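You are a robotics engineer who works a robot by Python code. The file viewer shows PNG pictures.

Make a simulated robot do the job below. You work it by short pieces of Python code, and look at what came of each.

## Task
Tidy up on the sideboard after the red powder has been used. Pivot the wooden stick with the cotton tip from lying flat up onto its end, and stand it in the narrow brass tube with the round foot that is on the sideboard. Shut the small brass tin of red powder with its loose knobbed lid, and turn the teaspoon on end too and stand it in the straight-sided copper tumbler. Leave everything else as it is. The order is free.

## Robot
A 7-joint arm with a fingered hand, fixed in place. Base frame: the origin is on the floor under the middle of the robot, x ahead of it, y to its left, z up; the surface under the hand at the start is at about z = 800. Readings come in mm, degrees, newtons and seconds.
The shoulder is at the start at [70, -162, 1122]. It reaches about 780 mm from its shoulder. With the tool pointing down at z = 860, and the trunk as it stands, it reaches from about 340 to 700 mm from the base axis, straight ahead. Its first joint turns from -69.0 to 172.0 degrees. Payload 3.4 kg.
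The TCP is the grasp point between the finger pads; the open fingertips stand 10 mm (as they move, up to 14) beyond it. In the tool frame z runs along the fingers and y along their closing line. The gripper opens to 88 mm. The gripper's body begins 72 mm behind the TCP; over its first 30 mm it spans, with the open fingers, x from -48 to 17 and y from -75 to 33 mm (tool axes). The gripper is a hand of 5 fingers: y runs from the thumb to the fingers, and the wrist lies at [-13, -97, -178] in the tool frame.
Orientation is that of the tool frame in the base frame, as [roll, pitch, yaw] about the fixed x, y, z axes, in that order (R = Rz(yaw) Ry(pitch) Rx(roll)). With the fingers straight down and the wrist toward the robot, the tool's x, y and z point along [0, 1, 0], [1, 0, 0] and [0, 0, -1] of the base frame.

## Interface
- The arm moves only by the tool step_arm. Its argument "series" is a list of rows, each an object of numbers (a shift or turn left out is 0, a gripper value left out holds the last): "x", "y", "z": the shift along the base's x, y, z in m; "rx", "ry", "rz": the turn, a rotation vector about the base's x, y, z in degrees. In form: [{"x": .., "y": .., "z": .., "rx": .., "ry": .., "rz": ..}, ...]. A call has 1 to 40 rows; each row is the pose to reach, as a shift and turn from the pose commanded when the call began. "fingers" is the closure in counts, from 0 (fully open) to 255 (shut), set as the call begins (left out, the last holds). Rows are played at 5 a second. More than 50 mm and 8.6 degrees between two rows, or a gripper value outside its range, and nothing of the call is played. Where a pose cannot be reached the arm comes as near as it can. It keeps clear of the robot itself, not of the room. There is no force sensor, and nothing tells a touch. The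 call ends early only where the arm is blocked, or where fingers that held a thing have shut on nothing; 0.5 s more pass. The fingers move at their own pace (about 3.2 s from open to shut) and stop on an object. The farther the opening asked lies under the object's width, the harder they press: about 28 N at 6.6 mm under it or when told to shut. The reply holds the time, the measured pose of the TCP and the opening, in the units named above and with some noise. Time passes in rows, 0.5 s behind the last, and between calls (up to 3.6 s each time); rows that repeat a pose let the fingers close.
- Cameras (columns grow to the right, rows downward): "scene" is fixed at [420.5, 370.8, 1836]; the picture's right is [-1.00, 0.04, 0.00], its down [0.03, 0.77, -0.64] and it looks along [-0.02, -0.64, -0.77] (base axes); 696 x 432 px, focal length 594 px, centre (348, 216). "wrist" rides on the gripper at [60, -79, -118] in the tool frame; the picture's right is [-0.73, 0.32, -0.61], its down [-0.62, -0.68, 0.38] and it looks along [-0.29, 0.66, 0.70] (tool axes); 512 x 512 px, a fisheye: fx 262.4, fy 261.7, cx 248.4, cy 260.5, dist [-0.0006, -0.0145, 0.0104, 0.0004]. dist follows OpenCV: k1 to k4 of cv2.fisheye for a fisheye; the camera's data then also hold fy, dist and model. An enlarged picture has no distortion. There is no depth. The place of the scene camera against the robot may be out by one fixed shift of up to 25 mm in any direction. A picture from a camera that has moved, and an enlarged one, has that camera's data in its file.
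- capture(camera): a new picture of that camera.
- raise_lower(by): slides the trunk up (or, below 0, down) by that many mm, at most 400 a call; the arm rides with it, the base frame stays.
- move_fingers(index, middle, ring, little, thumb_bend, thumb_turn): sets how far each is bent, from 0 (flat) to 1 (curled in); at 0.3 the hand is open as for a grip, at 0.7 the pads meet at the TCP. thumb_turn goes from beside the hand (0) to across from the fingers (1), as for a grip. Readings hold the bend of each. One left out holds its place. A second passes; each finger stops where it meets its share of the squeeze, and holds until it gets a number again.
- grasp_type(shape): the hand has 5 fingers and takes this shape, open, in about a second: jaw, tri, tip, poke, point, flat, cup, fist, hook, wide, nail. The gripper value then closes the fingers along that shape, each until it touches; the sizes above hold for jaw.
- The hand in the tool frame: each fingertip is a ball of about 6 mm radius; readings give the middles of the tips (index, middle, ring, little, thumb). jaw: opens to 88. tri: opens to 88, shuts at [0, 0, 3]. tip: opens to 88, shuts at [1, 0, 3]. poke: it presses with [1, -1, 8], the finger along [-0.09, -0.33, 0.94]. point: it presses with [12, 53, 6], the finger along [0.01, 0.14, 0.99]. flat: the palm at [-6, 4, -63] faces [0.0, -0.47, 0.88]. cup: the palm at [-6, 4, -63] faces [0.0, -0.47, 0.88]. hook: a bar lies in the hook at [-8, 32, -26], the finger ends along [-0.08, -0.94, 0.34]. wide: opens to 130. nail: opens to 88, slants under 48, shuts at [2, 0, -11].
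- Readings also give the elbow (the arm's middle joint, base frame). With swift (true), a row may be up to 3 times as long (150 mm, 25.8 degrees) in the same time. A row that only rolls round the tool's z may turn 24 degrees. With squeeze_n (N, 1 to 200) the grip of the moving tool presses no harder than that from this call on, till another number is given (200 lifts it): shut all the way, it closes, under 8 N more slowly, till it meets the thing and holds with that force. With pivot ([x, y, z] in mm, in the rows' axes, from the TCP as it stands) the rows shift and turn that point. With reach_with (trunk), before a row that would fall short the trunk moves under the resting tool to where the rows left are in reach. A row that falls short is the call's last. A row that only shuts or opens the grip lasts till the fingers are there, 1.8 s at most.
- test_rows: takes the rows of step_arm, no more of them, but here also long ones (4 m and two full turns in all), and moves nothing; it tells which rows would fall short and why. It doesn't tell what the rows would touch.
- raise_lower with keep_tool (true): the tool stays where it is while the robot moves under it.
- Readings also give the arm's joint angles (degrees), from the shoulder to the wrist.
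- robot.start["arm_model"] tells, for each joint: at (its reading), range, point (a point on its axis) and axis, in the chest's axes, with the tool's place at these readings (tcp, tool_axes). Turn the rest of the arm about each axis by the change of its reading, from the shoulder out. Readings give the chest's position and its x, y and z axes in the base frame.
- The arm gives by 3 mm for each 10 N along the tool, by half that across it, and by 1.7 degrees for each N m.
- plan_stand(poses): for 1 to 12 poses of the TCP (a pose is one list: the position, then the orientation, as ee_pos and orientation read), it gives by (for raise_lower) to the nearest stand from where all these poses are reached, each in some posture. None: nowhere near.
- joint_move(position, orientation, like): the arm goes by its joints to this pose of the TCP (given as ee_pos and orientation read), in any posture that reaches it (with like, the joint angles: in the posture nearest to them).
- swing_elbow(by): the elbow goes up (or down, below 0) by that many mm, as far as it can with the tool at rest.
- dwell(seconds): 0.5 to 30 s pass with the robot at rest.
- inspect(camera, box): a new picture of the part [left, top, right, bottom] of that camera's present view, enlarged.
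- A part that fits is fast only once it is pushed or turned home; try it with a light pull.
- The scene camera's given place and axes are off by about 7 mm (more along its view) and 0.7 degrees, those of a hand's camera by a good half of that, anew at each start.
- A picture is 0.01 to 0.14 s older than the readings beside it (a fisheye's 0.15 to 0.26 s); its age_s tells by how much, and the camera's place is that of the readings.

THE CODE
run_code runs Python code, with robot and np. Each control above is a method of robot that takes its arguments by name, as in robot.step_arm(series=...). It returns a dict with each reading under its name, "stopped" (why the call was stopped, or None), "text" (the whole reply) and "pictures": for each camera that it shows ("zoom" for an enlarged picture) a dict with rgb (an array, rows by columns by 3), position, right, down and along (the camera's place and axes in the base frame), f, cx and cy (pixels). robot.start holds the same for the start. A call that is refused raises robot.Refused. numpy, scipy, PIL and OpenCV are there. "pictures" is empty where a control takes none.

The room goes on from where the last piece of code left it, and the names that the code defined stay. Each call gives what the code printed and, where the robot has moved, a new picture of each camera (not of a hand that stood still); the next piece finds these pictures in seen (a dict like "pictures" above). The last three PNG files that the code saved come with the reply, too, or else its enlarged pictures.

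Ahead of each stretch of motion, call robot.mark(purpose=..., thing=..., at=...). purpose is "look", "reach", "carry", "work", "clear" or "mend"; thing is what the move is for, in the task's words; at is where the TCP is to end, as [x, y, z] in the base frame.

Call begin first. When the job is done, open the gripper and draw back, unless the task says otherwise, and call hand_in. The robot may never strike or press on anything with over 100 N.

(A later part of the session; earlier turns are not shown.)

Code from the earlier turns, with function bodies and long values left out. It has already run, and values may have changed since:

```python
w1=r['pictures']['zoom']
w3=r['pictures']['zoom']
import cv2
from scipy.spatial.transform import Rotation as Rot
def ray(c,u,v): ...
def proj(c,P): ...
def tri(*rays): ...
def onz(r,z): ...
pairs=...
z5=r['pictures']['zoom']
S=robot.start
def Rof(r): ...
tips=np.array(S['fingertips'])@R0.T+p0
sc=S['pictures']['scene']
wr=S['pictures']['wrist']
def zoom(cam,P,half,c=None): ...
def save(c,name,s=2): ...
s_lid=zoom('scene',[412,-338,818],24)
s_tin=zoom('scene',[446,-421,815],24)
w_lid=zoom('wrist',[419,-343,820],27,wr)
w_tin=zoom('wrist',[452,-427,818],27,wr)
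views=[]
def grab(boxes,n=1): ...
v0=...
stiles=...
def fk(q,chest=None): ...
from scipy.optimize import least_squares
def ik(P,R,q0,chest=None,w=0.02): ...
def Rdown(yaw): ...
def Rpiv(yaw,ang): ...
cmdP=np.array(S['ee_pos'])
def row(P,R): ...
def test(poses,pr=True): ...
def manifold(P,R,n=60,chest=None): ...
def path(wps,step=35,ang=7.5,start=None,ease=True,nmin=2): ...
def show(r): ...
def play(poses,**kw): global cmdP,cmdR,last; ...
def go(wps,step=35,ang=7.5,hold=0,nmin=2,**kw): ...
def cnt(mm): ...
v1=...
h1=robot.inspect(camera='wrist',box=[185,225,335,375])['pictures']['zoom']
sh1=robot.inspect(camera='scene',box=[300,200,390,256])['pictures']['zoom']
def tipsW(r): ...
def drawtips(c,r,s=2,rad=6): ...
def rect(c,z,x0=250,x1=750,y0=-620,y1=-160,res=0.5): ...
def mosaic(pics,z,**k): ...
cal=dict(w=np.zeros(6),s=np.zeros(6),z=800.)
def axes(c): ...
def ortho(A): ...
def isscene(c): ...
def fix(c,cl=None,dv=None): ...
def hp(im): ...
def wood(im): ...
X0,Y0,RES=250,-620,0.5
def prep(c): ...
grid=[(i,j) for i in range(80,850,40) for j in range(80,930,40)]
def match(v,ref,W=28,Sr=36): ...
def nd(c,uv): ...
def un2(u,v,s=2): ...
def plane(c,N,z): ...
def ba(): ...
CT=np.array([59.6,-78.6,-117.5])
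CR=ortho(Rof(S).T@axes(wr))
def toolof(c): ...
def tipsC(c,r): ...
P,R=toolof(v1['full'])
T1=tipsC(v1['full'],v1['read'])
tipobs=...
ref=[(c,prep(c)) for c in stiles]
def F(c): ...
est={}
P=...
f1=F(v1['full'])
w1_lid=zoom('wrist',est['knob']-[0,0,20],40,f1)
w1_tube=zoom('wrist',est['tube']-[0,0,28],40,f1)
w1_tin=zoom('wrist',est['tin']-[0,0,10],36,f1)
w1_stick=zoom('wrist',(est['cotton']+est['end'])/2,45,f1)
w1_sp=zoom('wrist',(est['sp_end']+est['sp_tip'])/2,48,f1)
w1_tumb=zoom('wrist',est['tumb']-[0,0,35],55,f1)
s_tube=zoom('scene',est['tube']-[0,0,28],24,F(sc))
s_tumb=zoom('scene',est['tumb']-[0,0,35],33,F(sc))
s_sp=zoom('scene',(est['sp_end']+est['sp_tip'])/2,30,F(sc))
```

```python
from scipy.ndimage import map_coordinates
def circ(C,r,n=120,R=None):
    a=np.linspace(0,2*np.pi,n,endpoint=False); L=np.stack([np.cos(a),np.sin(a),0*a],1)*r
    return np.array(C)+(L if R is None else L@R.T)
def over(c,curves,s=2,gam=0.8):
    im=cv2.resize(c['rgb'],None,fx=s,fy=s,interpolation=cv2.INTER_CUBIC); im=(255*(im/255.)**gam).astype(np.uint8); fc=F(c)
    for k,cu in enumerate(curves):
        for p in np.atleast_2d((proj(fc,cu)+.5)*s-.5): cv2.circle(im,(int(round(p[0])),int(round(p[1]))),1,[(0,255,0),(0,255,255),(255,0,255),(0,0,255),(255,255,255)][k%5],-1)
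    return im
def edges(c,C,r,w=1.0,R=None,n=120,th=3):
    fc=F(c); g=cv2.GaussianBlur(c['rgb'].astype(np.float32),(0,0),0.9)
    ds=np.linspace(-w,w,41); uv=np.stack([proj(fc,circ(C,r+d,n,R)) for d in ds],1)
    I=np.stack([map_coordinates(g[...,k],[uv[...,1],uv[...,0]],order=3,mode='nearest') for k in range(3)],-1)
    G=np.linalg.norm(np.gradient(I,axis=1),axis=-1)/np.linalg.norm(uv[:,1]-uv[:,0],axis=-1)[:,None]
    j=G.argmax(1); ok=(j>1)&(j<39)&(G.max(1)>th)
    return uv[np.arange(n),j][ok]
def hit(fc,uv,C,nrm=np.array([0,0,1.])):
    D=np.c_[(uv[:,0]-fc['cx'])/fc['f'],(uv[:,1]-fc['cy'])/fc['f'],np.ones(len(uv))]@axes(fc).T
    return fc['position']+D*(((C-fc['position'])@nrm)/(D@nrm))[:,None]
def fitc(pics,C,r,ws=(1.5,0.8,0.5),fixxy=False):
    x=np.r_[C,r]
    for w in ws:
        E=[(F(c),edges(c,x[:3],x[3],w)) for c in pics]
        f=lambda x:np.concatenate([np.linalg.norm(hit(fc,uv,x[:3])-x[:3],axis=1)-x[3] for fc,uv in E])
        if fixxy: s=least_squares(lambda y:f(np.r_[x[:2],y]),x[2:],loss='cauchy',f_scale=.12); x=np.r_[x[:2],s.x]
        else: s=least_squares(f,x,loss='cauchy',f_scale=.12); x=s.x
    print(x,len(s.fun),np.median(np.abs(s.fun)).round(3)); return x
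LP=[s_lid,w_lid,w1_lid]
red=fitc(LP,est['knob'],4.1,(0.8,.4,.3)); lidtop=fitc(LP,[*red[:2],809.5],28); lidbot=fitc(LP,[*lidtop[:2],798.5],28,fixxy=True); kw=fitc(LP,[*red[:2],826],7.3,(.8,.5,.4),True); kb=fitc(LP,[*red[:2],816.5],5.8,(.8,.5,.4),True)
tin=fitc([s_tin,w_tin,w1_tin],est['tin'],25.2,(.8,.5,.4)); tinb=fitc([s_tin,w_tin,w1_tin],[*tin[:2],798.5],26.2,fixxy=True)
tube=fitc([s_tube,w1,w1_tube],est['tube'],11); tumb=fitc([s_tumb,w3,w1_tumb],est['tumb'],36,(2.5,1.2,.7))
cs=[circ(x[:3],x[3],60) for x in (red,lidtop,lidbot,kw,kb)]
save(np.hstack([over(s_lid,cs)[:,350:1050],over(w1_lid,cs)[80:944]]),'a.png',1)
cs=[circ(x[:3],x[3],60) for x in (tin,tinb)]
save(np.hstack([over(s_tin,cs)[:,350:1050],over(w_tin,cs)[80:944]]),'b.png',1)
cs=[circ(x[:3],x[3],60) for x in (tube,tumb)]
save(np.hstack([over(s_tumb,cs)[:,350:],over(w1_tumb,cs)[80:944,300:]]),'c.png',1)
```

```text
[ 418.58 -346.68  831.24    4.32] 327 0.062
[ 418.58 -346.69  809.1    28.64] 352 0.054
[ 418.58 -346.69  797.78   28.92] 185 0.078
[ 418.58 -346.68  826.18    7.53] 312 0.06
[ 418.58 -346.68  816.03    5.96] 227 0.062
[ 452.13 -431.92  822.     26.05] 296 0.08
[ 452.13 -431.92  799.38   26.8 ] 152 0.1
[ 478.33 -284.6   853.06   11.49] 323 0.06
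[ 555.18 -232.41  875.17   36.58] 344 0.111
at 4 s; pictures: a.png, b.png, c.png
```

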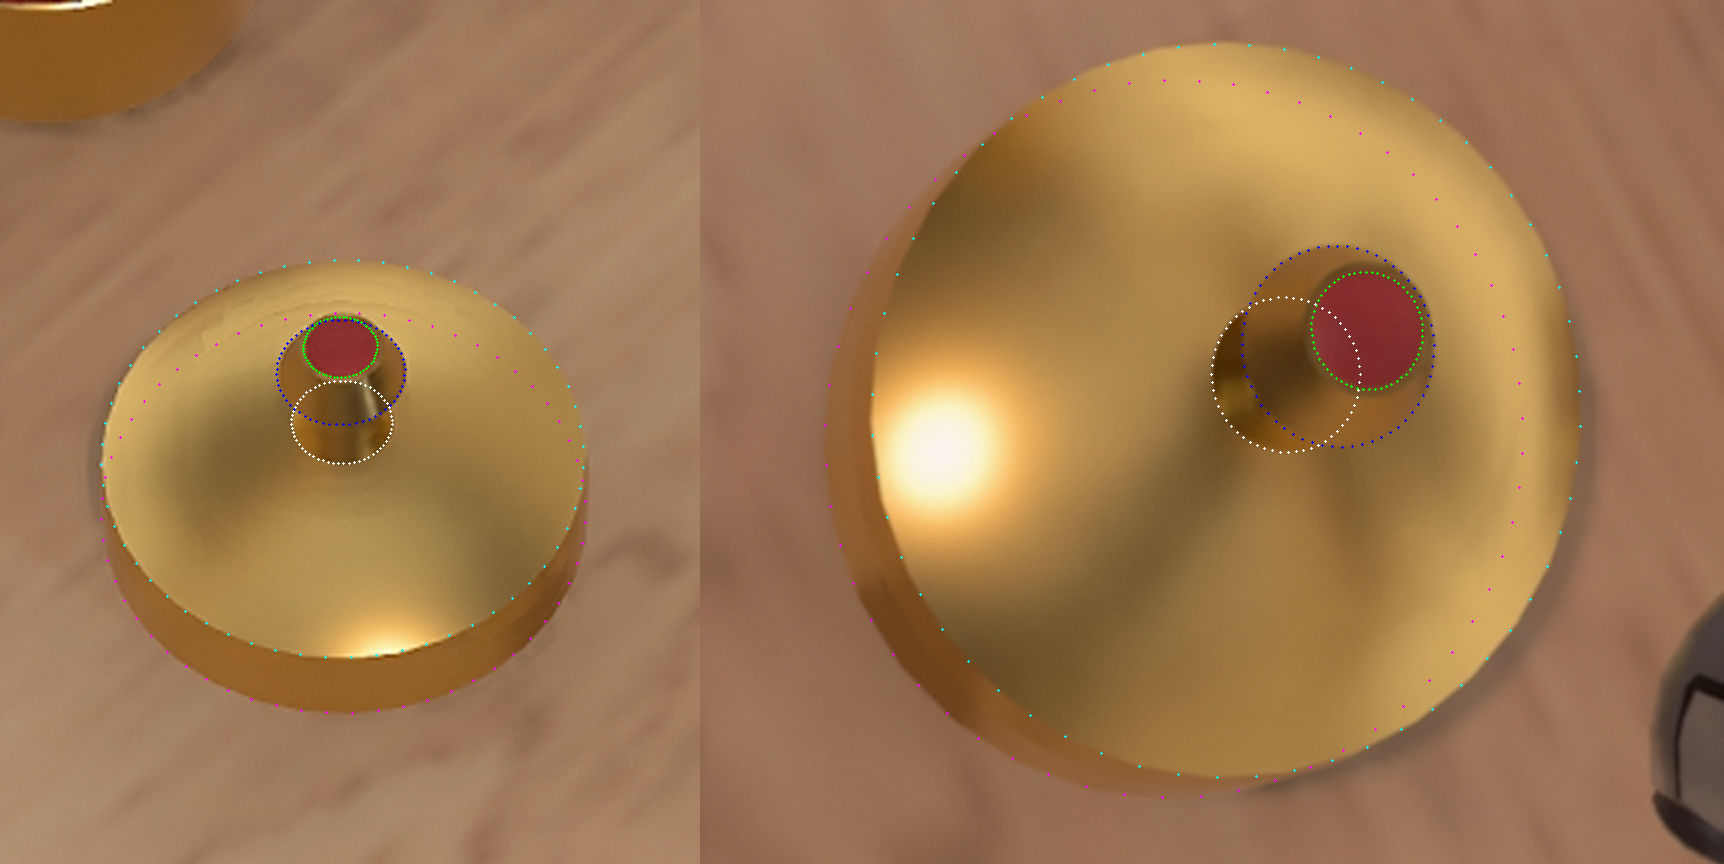

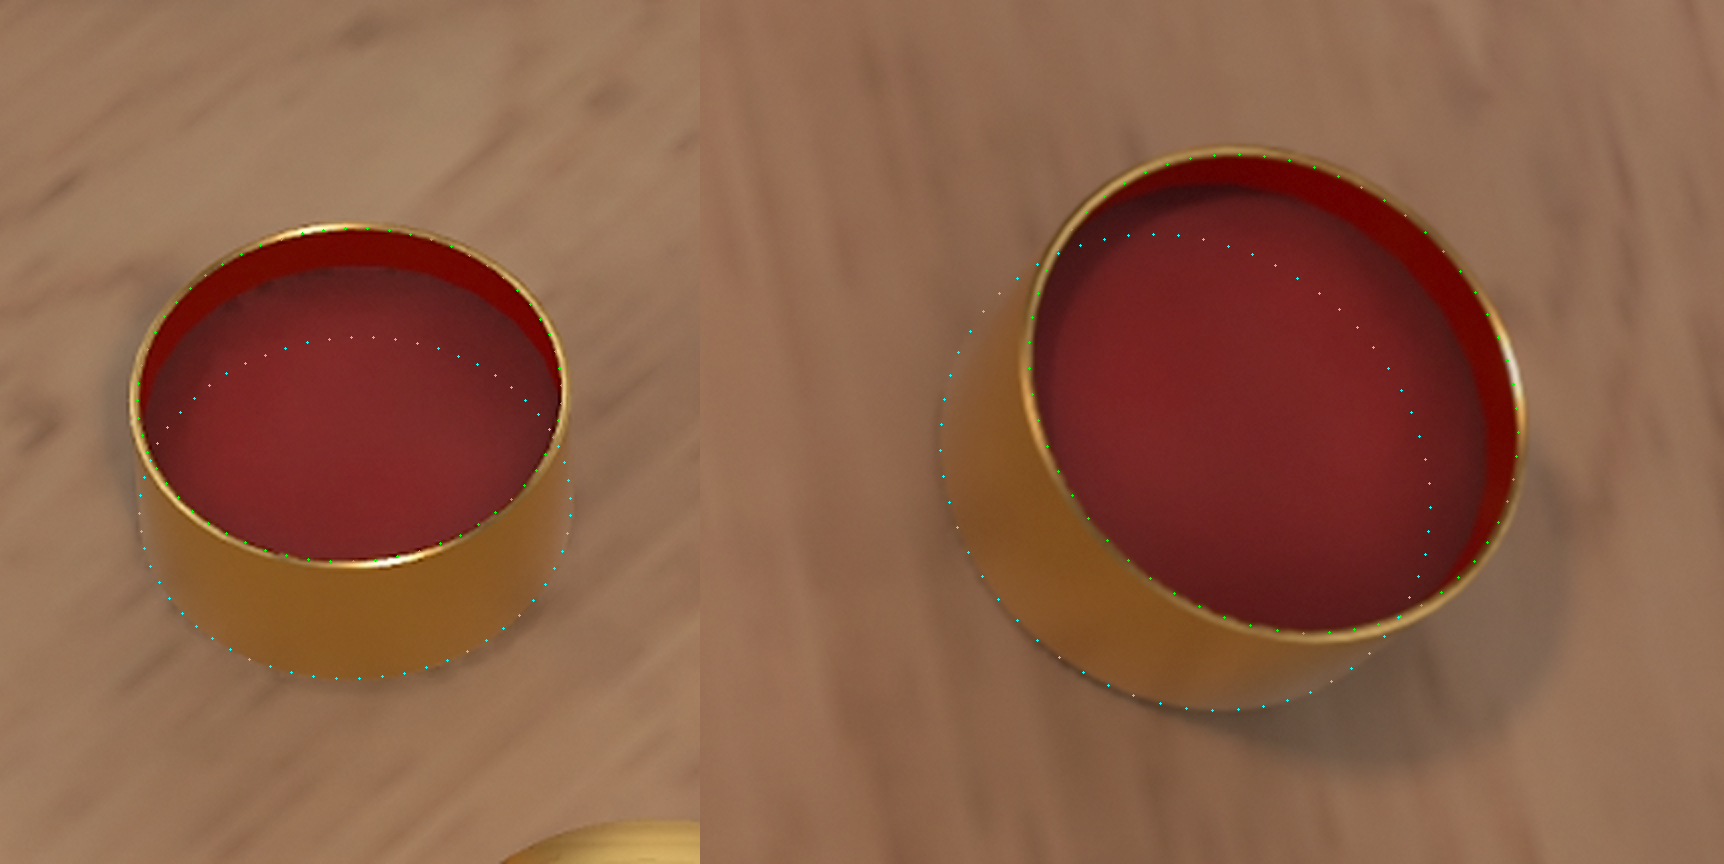

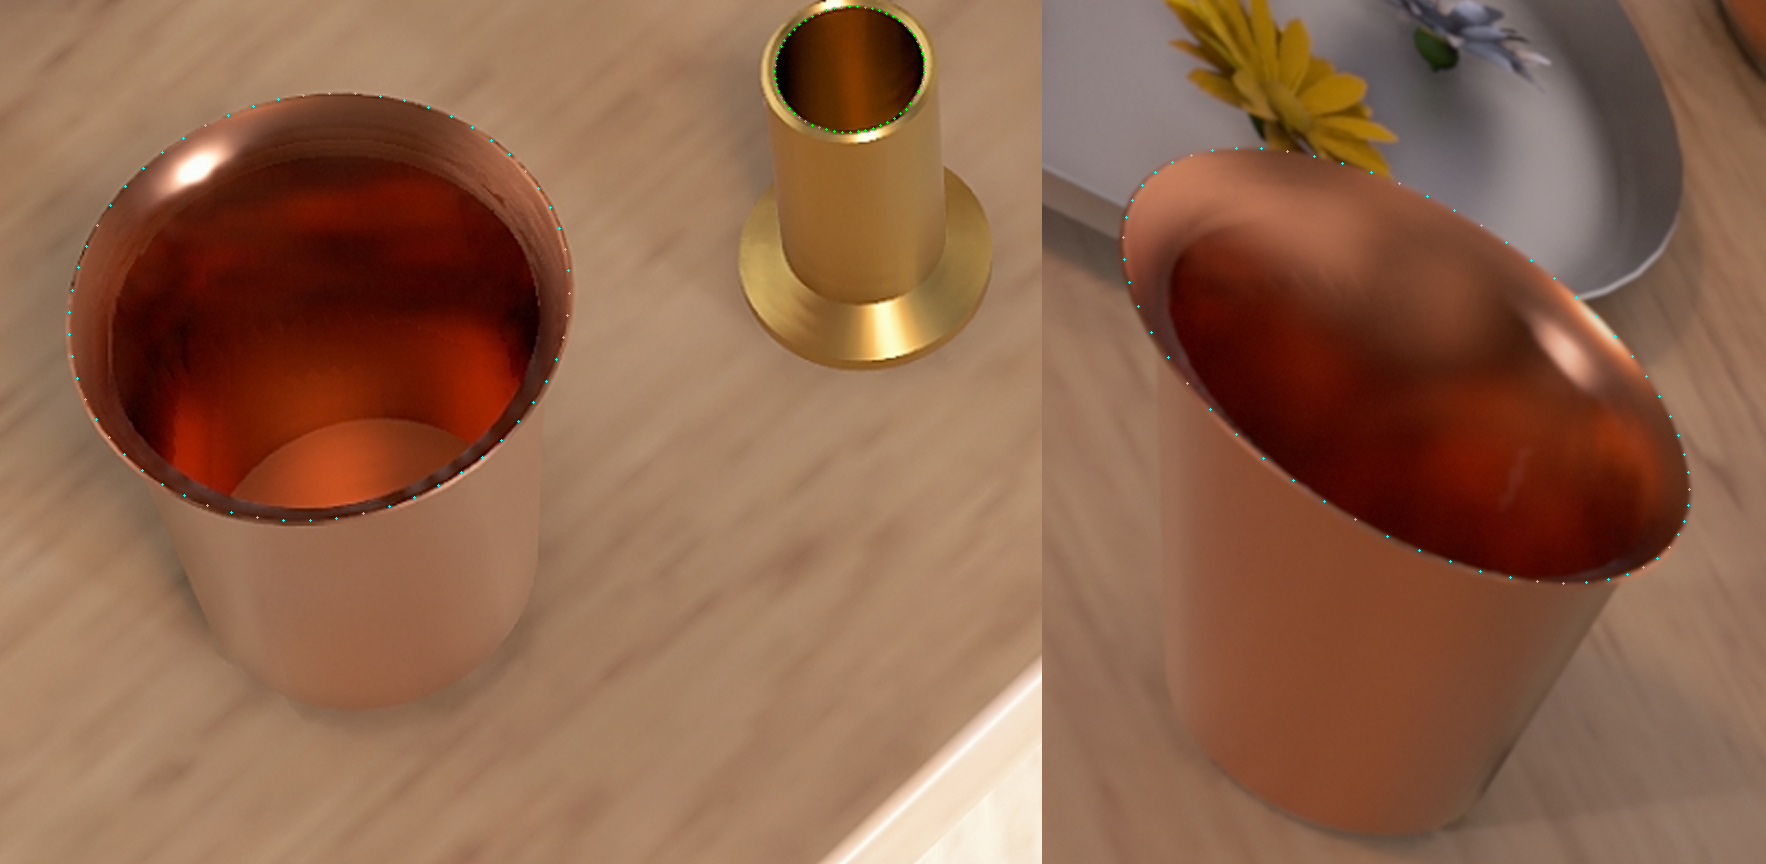

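```python
Rl=Rdown(75)
tgt=np.array([418.6,-346.7,827.8])-1.0*Rl[:,1]
robot.mark(purpose='reach',thing='knobbed lid',at=tgt.round(1).tolist())
comp=np.array([-1.2,0,0.7])
r=go([(tgt+comp+[0,0,22],Rl),(tgt+comp,Rl)],step=22,fingers=cnt(28))
v2=grab([[20,90,200,270],[140,60,320,240],[50,200,230,380],[120,330,300,510],[260,350,420,510]]); v2['read']=last
P,R=toolof(v2['full']); print(P,P-tgt,Rot.from_matrix(R).as_euler('xyz',degrees=True))
h2=robot.inspect(camera='wrist',box=[160,235,310,385])['pictures']['zoom']
sh2=zoom('scene',tgt,28,F(sc))
T2=tipsC(h2,last)
def balls(c,T,rad=6):
    fc=F(c); out=[]
    for t in T:
        d=t-fc['position']; d/=np.linalg.norm(d); a=np.cross(d,[0,0,1.]); a/=np.linalg.norm(a); out.append(circ(t,rad,40,np.stack([a,np.cross(d,a),d],1)))
    return [np.vstack(out)]
cs=[circ(x[:3],x[3],60) for x in (red,lidtop,lidbot,kw)]
save(over(h2,balls(h2,T2[[0,1,4]])+cs),'a.png',1); save(over(sh2,balls(sh2,T2[[0,1,4]])+cs),'b.png',1)
```

```text
{'stopped': None, 't': 5.2, 'ee_pos': [416.0, -345.7, 829.5], 'orientation': [-179.8, -0.2, 75.0], 'opening': 25.9, 'bend': [0.58, 0.57, 0.95, 0.96, 0.59, 1.0], 'fingertips': [[6.7, 19.0, 2.9], [-7.5, 20.1, 2.4], [-20.8, -5.5, -45.5], [-31.4, -6.6, -52.2], [0.4, -20.7, 3.2]], 'joint angles': [-42.9, 126.2, -6.5, 123.5, 13.5, -34.8, 126.3], 'elbow': [211.8, -412.6, 1233.1], 'chest position': [0.0, -2.1, 1122.5]}
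err [-0.43  0.74  1.  ] [0.24 0.14 0.  ]
[ 417.28 -345.05  830.05] [-0.35  1.39  2.25] [-179.7    -0.23   75.04]
at 5 s; pictures: scene, wrist, a.png, b.png
```

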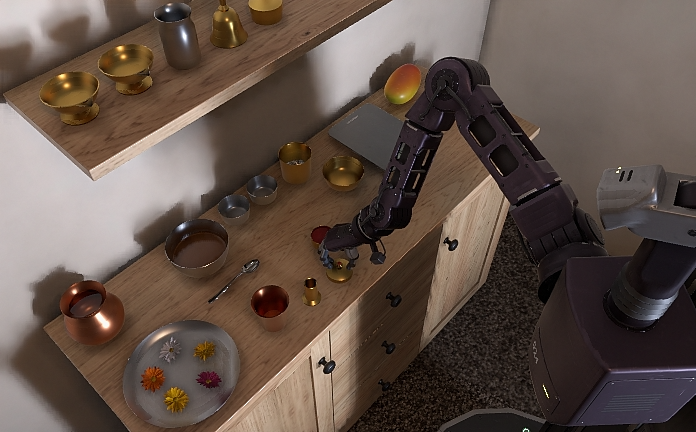

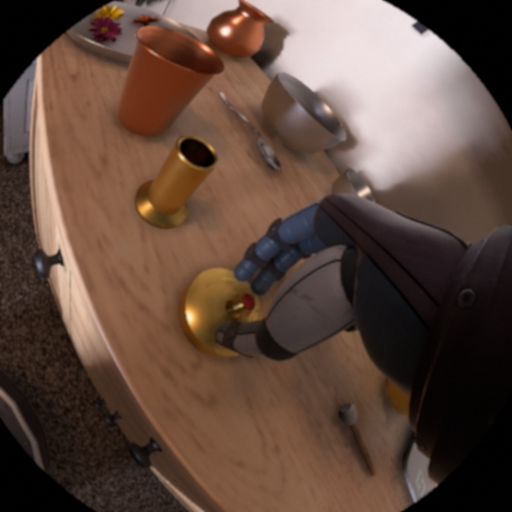

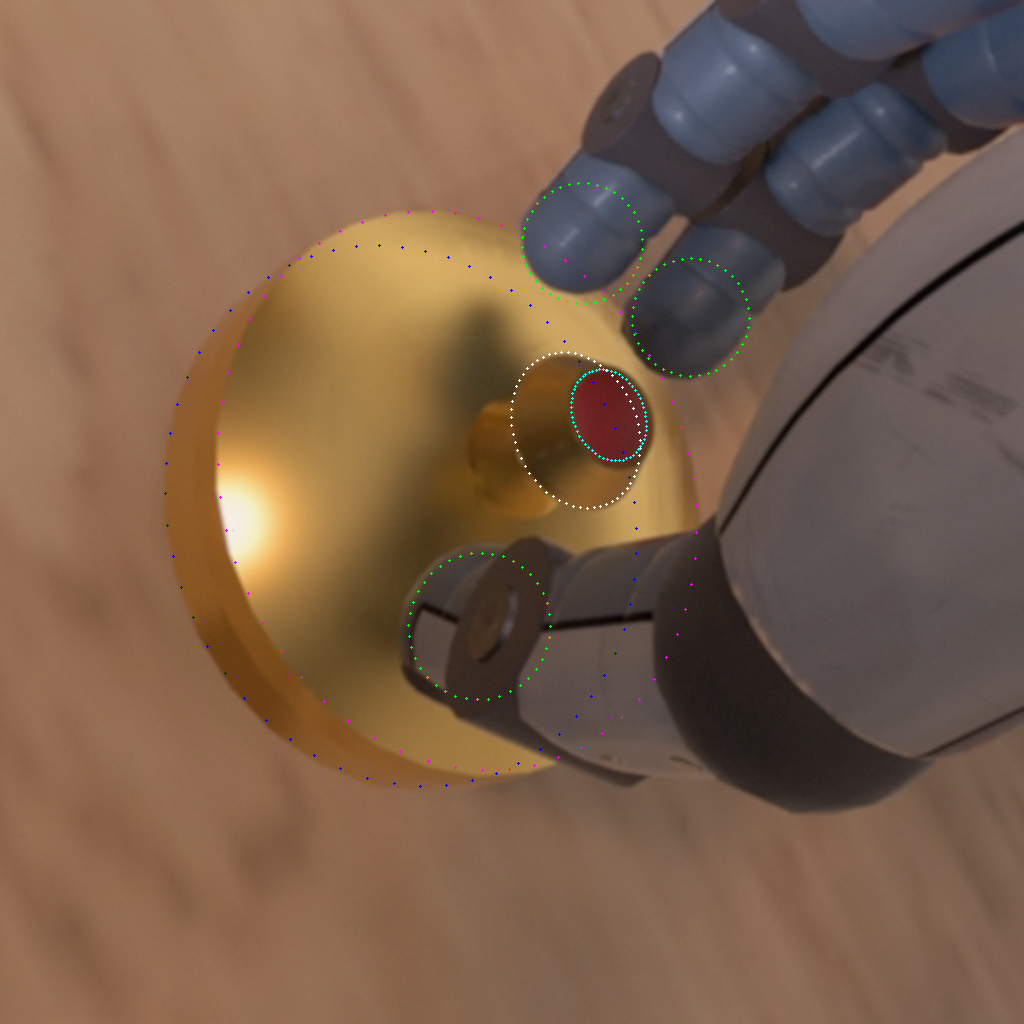

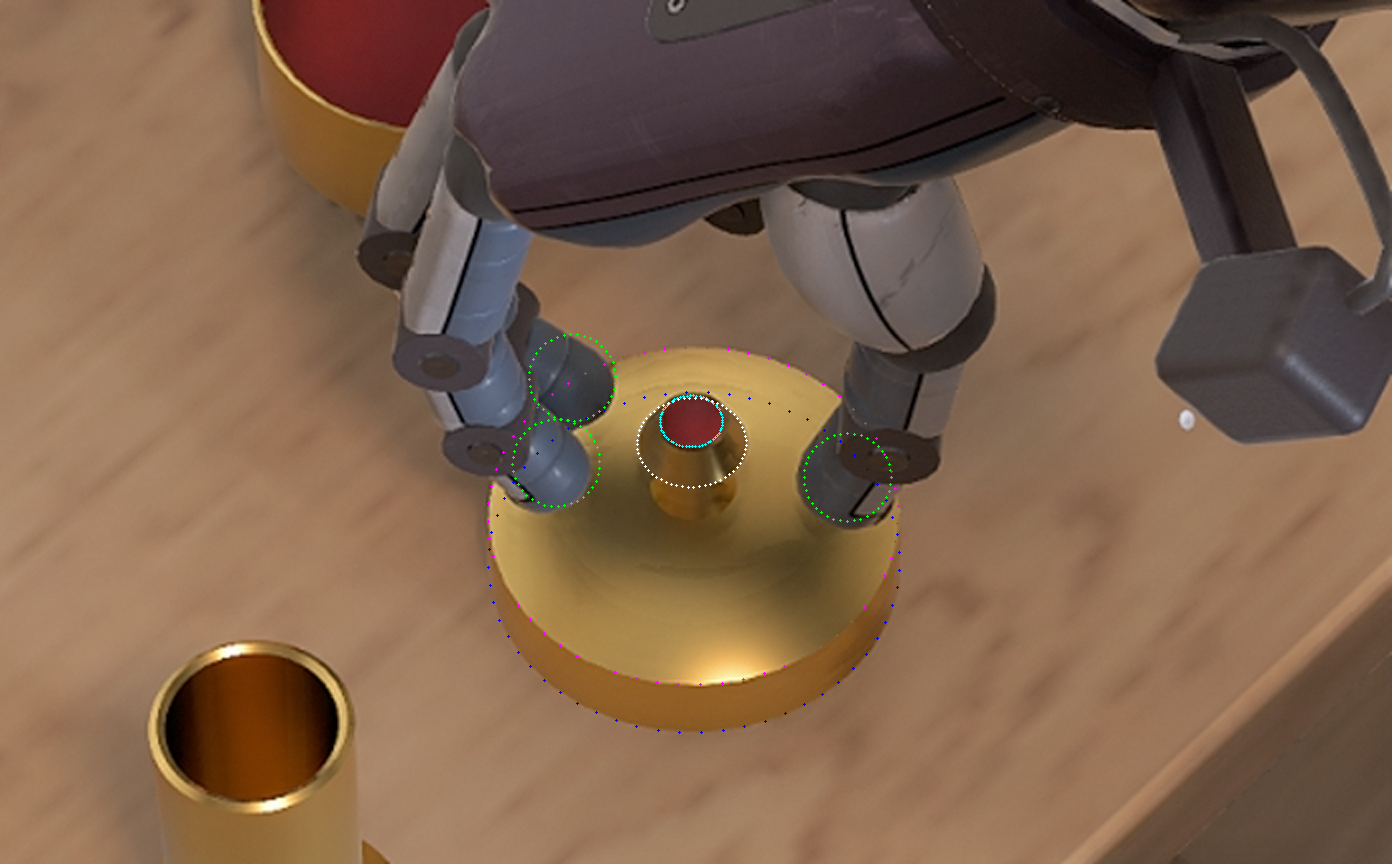

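```python
tipobs+= [(h2,un2(577,233),T2[0],.5),(h2,un2(685,322),T2[1],.5),(h2,un2(477,622),T2[4],.7),(sh2,un2(547,468),T2[0],.6),(sh2,un2(572,383),T2[1],.6),(sh2,un2(846,481),T2[4],.6)]
p=cmdP+[0.2,-1.1,-1.8]
r=play([(p,Rl)]*4,fingers=255,squeeze_n=10)
def lidfit(pics,C0,ws=(2,1,.6),tilt0=(0,0)):
    rings=[(red[2]-lidtop[2],red[3],.5),(0,lidtop[3],1),(kw[2]-lidtop[2],kw[3],.5),(lidbot[2]-lidtop[2],lidbot[3],.4)]
    x=np.r_[C0,tilt0]
    RR=lambda x:Rot.from_rotvec(np.radians([x[3],x[4],0])).as_matrix()
    for w in ws:
        R=RR(x); E=[(F(c),edges(c,x[:3]+h*R[:,2],r,min(w,r/4),R),h,r,wt) for c in pics for h,r,wt in rings]
        def f(x):
            n=RR(x)[:,2]; return np.concatenate([wt*(np.linalg.norm(hit(fc,uv,x[:3]+h*n,n)-x[:3]-h*n,axis=1)-r) for fc,uv,h,r,wt in E])
        s=least_squares(f,x,loss='cauchy',f_scale=.15*max(1,w)); x=s.x
    R=RR(x); print('lid',x,'bottom',x[:3]-10.8*R[:,2],np.median(np.abs(s.fun)).round(3))
    return x,[circ(x[:3]+h*R[:,2],r,60,R) for h,r,_ in rings]
def lidlook():
    h=robot.inspect(camera='wrist',box=[150,235,300,385])['pictures']['zoom']; P,R=toolof(h)
    s=zoom('scene',P-[0,0,22],28,F(sc)); print('tool',P,P-cmdP,Rot.from_matrix(R).as_euler('xyz',degrees=True)); return h,s,P,R
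h,s_,P,R=lidlook(); x,cs=lidfit([h,s_],lidtop[:3]); print(R.T@(x[:3]-P))
save(over(h,cs),'a.png',.8); save(over(s_,cs),'b.png',.8)
```

```text
{'stopped': None, 't': 6.5, 'ee_pos': [417.3, -346.0, 827.2], 'orientation': [-179.9, -0.2, 75.1], 'opening': 4.3, 'bend': [0.68, 0.68, 0.96, 0.97, 0.67, 1.0], 'fingertips': [[8.1, 7.3, 4.1], [-6.9, 8.8, 3.3], [-21.1, -5.8, -47.3], [-31.1, -6.9, -52.7], [-0.8, -10.5, 3.1]], 'joint angles': [-43.5, 125.9, -6.2, 123.1, 13.2, -34.7, 126.2], 'elbow': [213.2, -415.9, 1233.3], 'chest position': [-0.1, -1.9, 1122.6]}
err [0.67 1.54 0.5 ] [0.22 0.05 0.1 ]
tool [ 418.02 -346.37  827.35] [1.39 1.17 0.65] [-179.76   -0.22   74.99]
lid [ 418.01 -347.27  808.51    0.28    0.85] bottom [ 417.85 -347.21  797.72] 0.055
[-0.94  0.3  18.83]
at 7 s; pictures: scene, wrist, a.png, b.png
```

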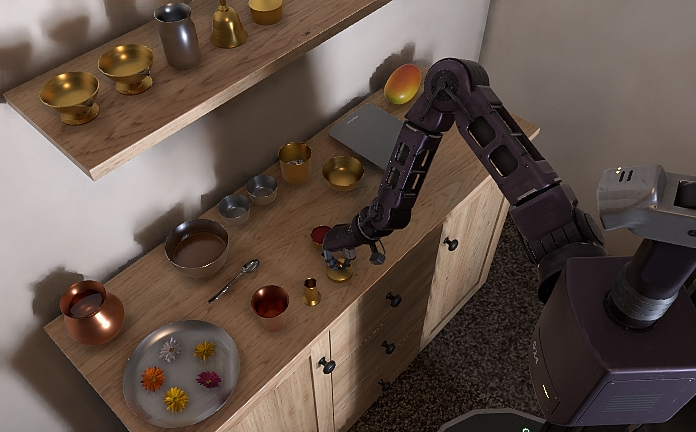

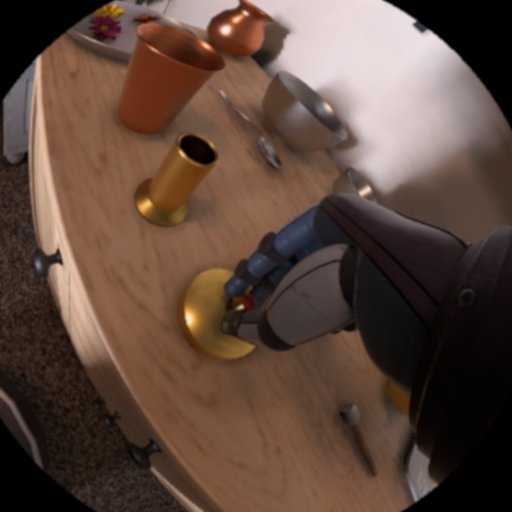

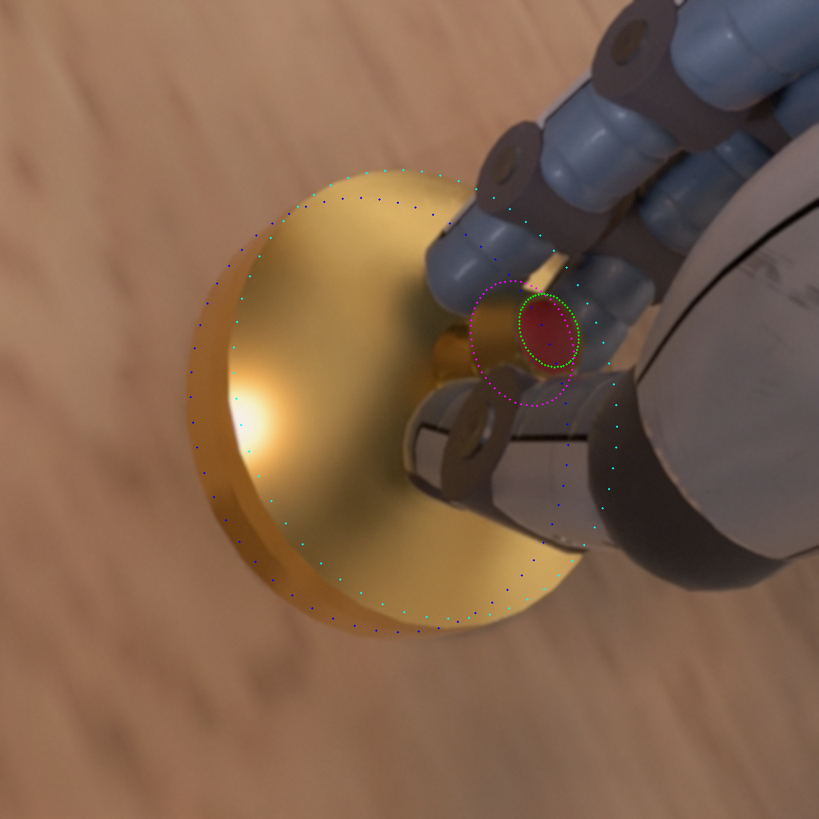

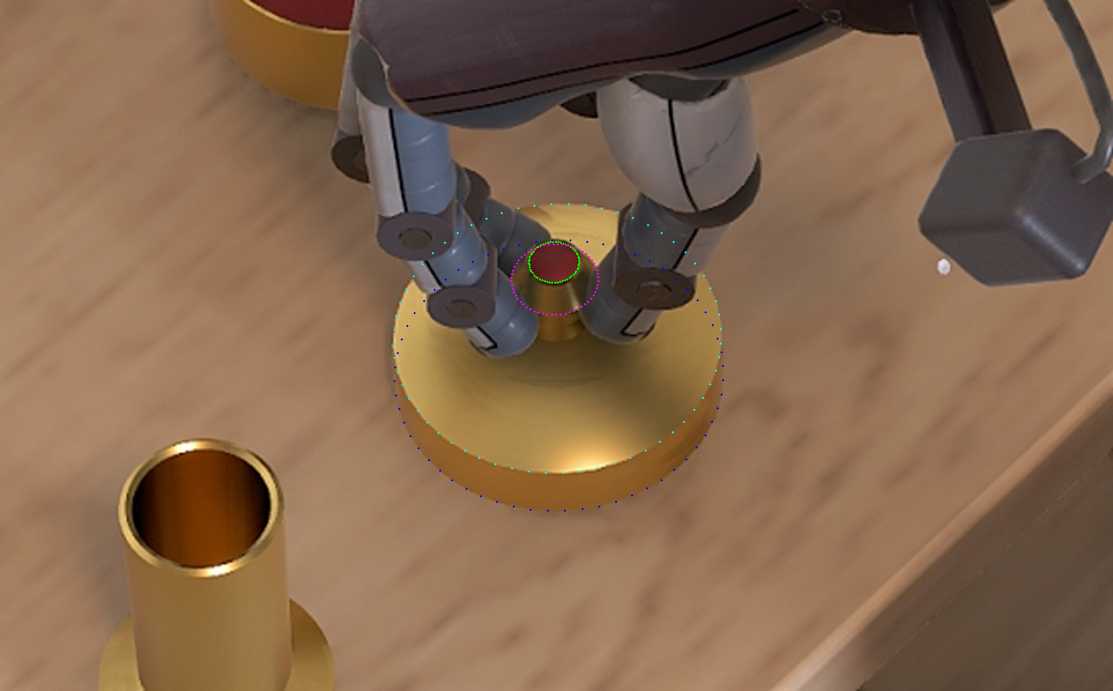

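```python
robot.mark(purpose='carry',thing='knobbed lid',at=[452,-431,841])
d=np.r_[tin[:2]-[417.9,-347.3],0]
p0_=cmdP.copy()
r=go([(p0_+[0,0,16]+d*0.02,Rl),(p0_+[0,0,40]+d*0.35,Rl),(p0_+[0,0,40]+d*0.9,Rl),(p0_+[0,0,32]+d,Rl)],step=18)
v3=grab([[20,60,200,240],[140,40,320,220],[40,200,220,380],[120,330,300,510],[260,350,420,510]]); v3['read']=last
h,s_,P,R=lidlook(); x,cs=lidfit([h,s_],P+R@np.array([-.9,0,18.6]),ws=(3,2,1,.6)); print(R.T@(x[:3]-P))
ct=[circ(tin[:3],27.1,60),circ(tinb[:3],tinb[3],60)]
save(over(h,cs+ct),'a.png',1); save(over(s_,cs+ct),'b.png',1)
```

```text
{'stopped': None, 't': 8.7, 'ee_pos': [451.6, -431.7, 858.7], 'orientation': [180.0, 0.0, 75.2], 'opening': 1.8, 'bend': [0.68, 0.68, 1.0, 1.0, 0.69, 1.0], 'fingertips': [[8.1, 7.3, 4.1], [-7.7, 7.1, 2.5], [-21.8, -4.6, -55.0], [-31.6, -5.6, -58.7], [-0.8, -8.6, 3.0]], 'joint angles': [-36.9, 127.2, -14.5, 105.7, 18.3, -13.6, 119.6], 'elbow': [202.2, -411.6, 1248.0], 'chest position': [0.1, -2.2, 1122.5]}
err [0.74 0.46 0.  ] [-0.   0.   0.2]
tool [ 451.2  -430.41  858.64] [ 0.34  1.75 -0.06] [179.96  -0.01  75.09]
lid [ 453.16 -432.52  839.24    2.85   -0.4 ] bottom [ 453.23 -431.98  828.45] 0.136
[-1.54  2.42 19.4 ]
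at 9 s; pictures: scene, wrist, a.png, b.png
```

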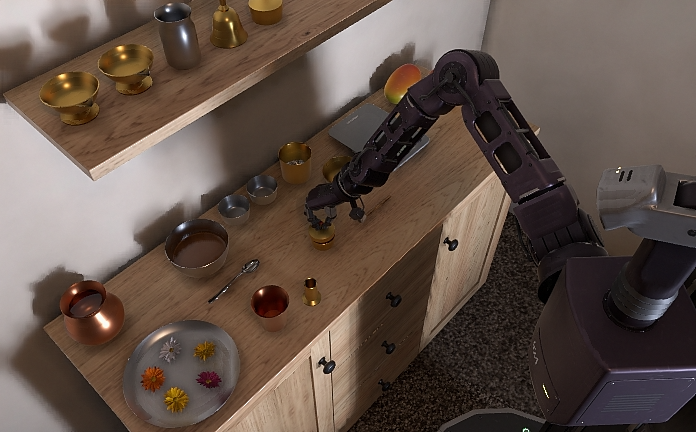

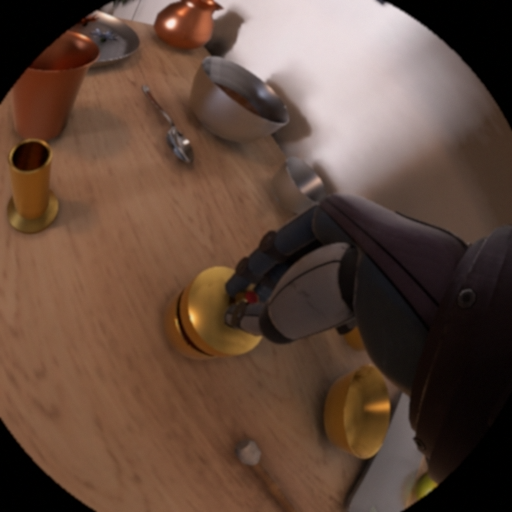

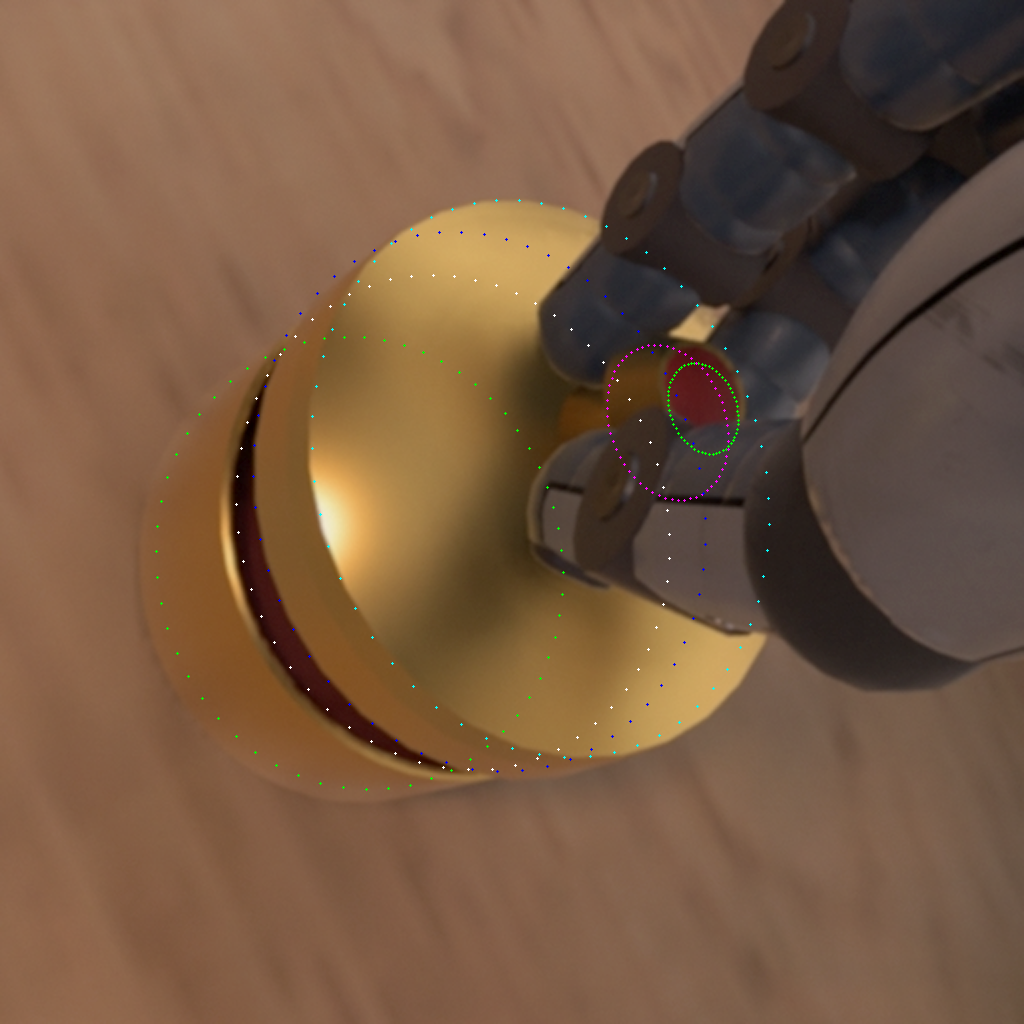

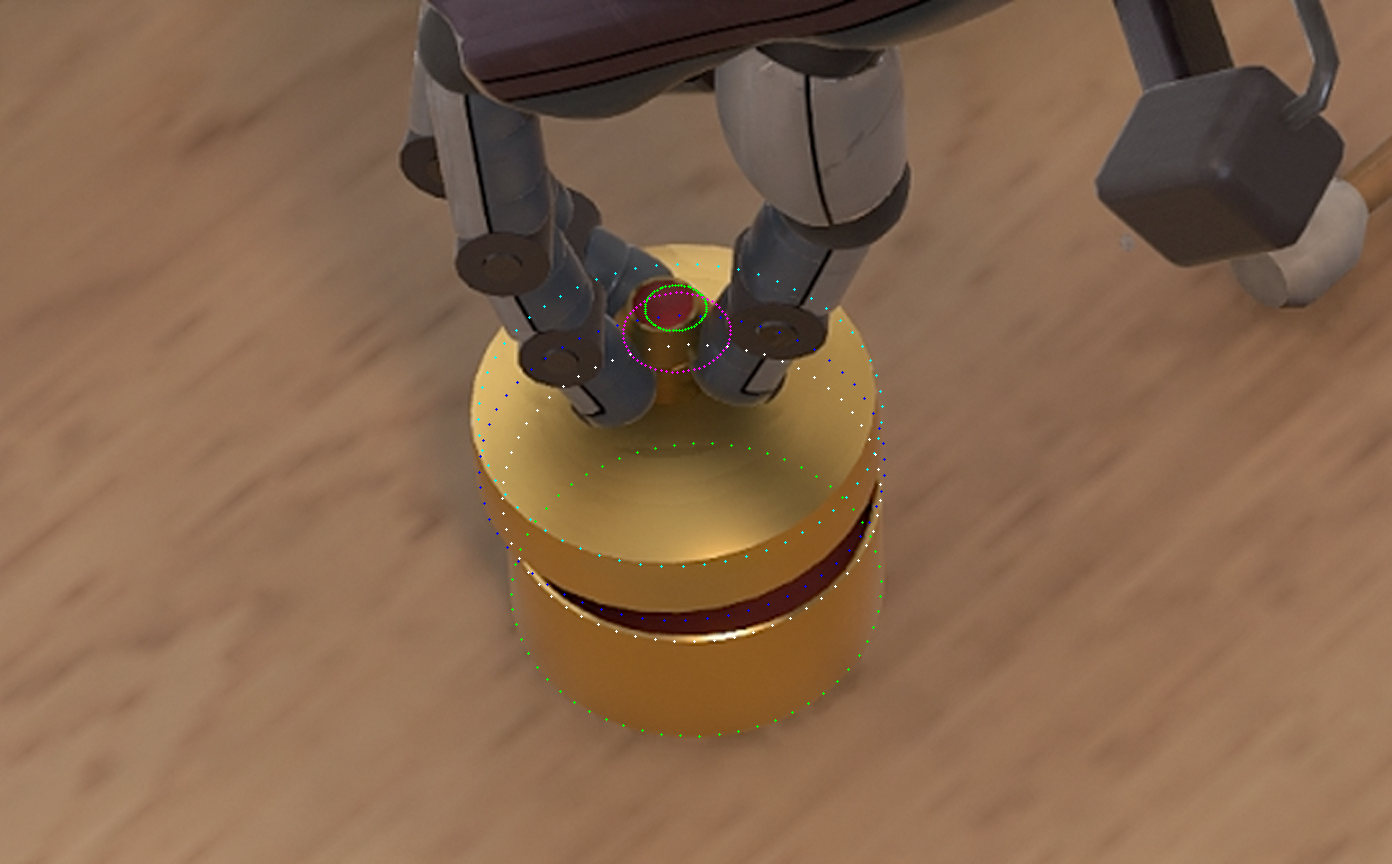

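```python
def vof(c):
    for v in views:
        if np.allclose(v['full']['position'],c['position'],atol=0.01): return v
def ba(pr=True):
    vs=[v for v in views if len(v.get('ms',[]))>5]
    def f(x,pr=False):
        cl=dict(w=x[:6],s=x[6:12],z=x[12]); res=[x[:3]/4,x[3:6]/.4,x[6:9]/14,x[9:12]/.7,[(x[12]-800)/6]]
        for k,v in enumerate(vs):
            dv=x[13+6*k:19+6*k]; res+=[dv[:3]/.7,dv[3:]/.15]
            e=plane(fix(v['full'],cl,dv),v['mw'],cl['z'])-plane(fix(sc,cl),v['ms'],cl['z'])
            if pr: print('view',k,len(e),np.median(np.abs(e),0),dv)
            e=e.ravel()/.15; res.append(np.sign(e)*np.sqrt(np.log1p(e**2)))
        for c,uv,P,sg in tipobs:
            fc=fix(c,cl); e=(proj(fc,P)-uv)*((P-fc['position'])@fc['along'])/c['f']; res.append(e/(sg*(2 if isscene(c) else 1)))
            if pr: print('tip',isscene(c),e,end=';')
        return np.concatenate(res)
    s=least_squares(f,np.r_[cal['w'],cal['s'],cal['z'],np.concatenate([v.get('dv',np.zeros(6)) for v in vs])]); x=s.x; f(x,pr)
    sd=np.sqrt(np.diag(np.linalg.inv(s.jac.T@s.jac)))
    cal.update(w=x[:6],s=x[6:12],z=x[12]); print('\n',cal,'sd',sd[:13])
    for k,v in enumerate(vs): v['dv']=x[13+6*k:19+6*k]
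def reg(v):
    match(v,ref)
    f=lambda dv:np.r_[dv[:3]/3,dv[3:]/.5,(plane(fix(v['full'],cal,dv),v['mw'],cal['z'])-plane(fix(sc),v['ms'],cal['z'])).ravel()/.15]
    s=least_squares(f,np.zeros(6),loss='soft_l1'); s=least_squares(f,s.x,loss='cauchy'); v['dv']=s.x; print('dv',s.x,np.median(np.abs(s.fun))*.15)
ref=[(c,prep(c)) for c in stiles]
for v in views: reg(v)
ba()
ref=[(c,prep(c)) for c in stiles]
def refit():
    global red,lidtop,lidbot,kw,tin,tinb,tube,tumb
    for k,(a,b) in pairs.items(): est[k]=tri(ray(F(a[0]),*a[1:]),ray(F(b[0]),*b[1:]))[0]
    red=fitc(LP,est['knob'],4.3,(0.8,.4,.3)); z=red[2]
    lidtop=fitc(LP,[*red[:2],z-22.1],28.6); lidbot=fitc(LP,[*lidtop[:2],z-33.2],28.7,fixxy=True); kw=fitc(LP,[*red[:2],z-5],7.5,(.8,.5,.4),True)
    tin=fitc([s_tin,w_tin,w1_tin],est['tin']+[.6,-.4,.8],26,(.8,.5,.4)); tinb=fitc([s_tin,w_tin,w1_tin],[*tin[:2],cal['z']+1],26.8,fixxy=True)
    tube=fitc([s_tube,w1,w1_tube],est['tube'],11.5); tumb=fitc([s_tumb,w3,w1_tumb],est['tumb'],36.5,(2.5,1.2,.7))
refit()
for c in (h,s_,None):
    x,cs=lidfit([h,s_] if c is None else [c],np.array([454.5,-433,841]),ws=(4,3,2,1.5,1,.6))
ct=[circ(tin[:3],27.1,60),circ(tinb[:3],tinb[3],60)]
save(over(h,cs+ct),'a.png',1); save(over(s_,cs+ct),'b.png',1)
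```

```text
130 [-0.56  0.08  0.  ]
dv [ 0.73  0.05  0.6  -0.03  0.06  0.02] 0.053480966392328355
71 [ 0.54 -0.12  0.  ]
dv [-0.66 -0.08 -0.29  0.01 -0.05 -0.04] 0.041650298527059704
63 [-0.36 -0.28  0.  ]
dv [ 0.63 -0.41 -0.85 -0.02  0.04  0.  ] 0.06600484134756357
70 [-1.33  1.32  0.  ]
dv [ 1.71 -2.01 -0.87  0.07  0.03 -0.  ] 0.05596396882694421
view 0 130 [0.04 0.07] [ 1.03  0.53  0.08 -0.04  0.04  0.01]
view 1 71 [0.04 0.05] [-1.37  0.27  0.07  0.   -0.08 -0.04]
view 2 63 [0.07 0.06] [-0.19 -0.07  0.11 -0.02  0.01 -0.  ]
view 3 70 [0.07 0.05] [ 1.09 -0.86 -0.15  0.06 -0.01 -0.01]
tip False [-0.55 -0.55];tip False [-0.03  0.18];tip False [0.56 1.49];tip True [-0.97  0.41];tip True [-0.59  0.04];tip True [ 0.15 -0.68];tip True [ 1.95 -0.52];tip True [-0.15  0.6 ];tip False [0.31 0.88];tip False [ 0.41 -0.51];tip False [-0.28  0.44];tip True [ 0.63 -0.24];tip True [-0.51 -0.32];tip True [-0.2   0.15];
 {'w': array([ 0.68,  4.11,  5.22, -0.35, -0.34,  0.17]), 's': array([ -7.39,  -0.69, -12.32,   0.28,   0.08,   0.11]), 'z': np.float64(799.2526739292414)} sd [0.32 0.47 1.01 0.14 0.1  0.15 2.72 0.54 3.39 0.02 0.13 0.16 0.85]
[ 418.06 -346.8   832.1     4.29] 326 0.056
[ 418.08 -346.82  810.08   28.43] 353 0.056
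[ 418.08 -346.82  798.76   28.69] 187 0.078
[ 418.06 -346.8   827.07    7.47] 315 0.042
[ 451.91 -431.29  822.86   25.86] 295 0.064
[ 451.91 -431.29  800.51   26.7 ] 153 0.115
[ 477.11 -284.81  853.78   11.4 ] 329 0.083
[ 553.12 -232.61  875.6    36.32] 341 0.12
lid [ 453.93 -433.04  841.35   -0.85    2.35] bottom [ 453.49 -433.2   830.56] 0.052
lid [ 453.85 -433.21  841.     -0.78    1.77] bottom [ 453.52 -433.35  830.2 ] 0.037
lid [ 453.88 -433.06  841.26   -0.77    1.89] bottom [ 453.53 -433.2   830.46] 0.048
at 9 s; pictures: a.png, b.png
```

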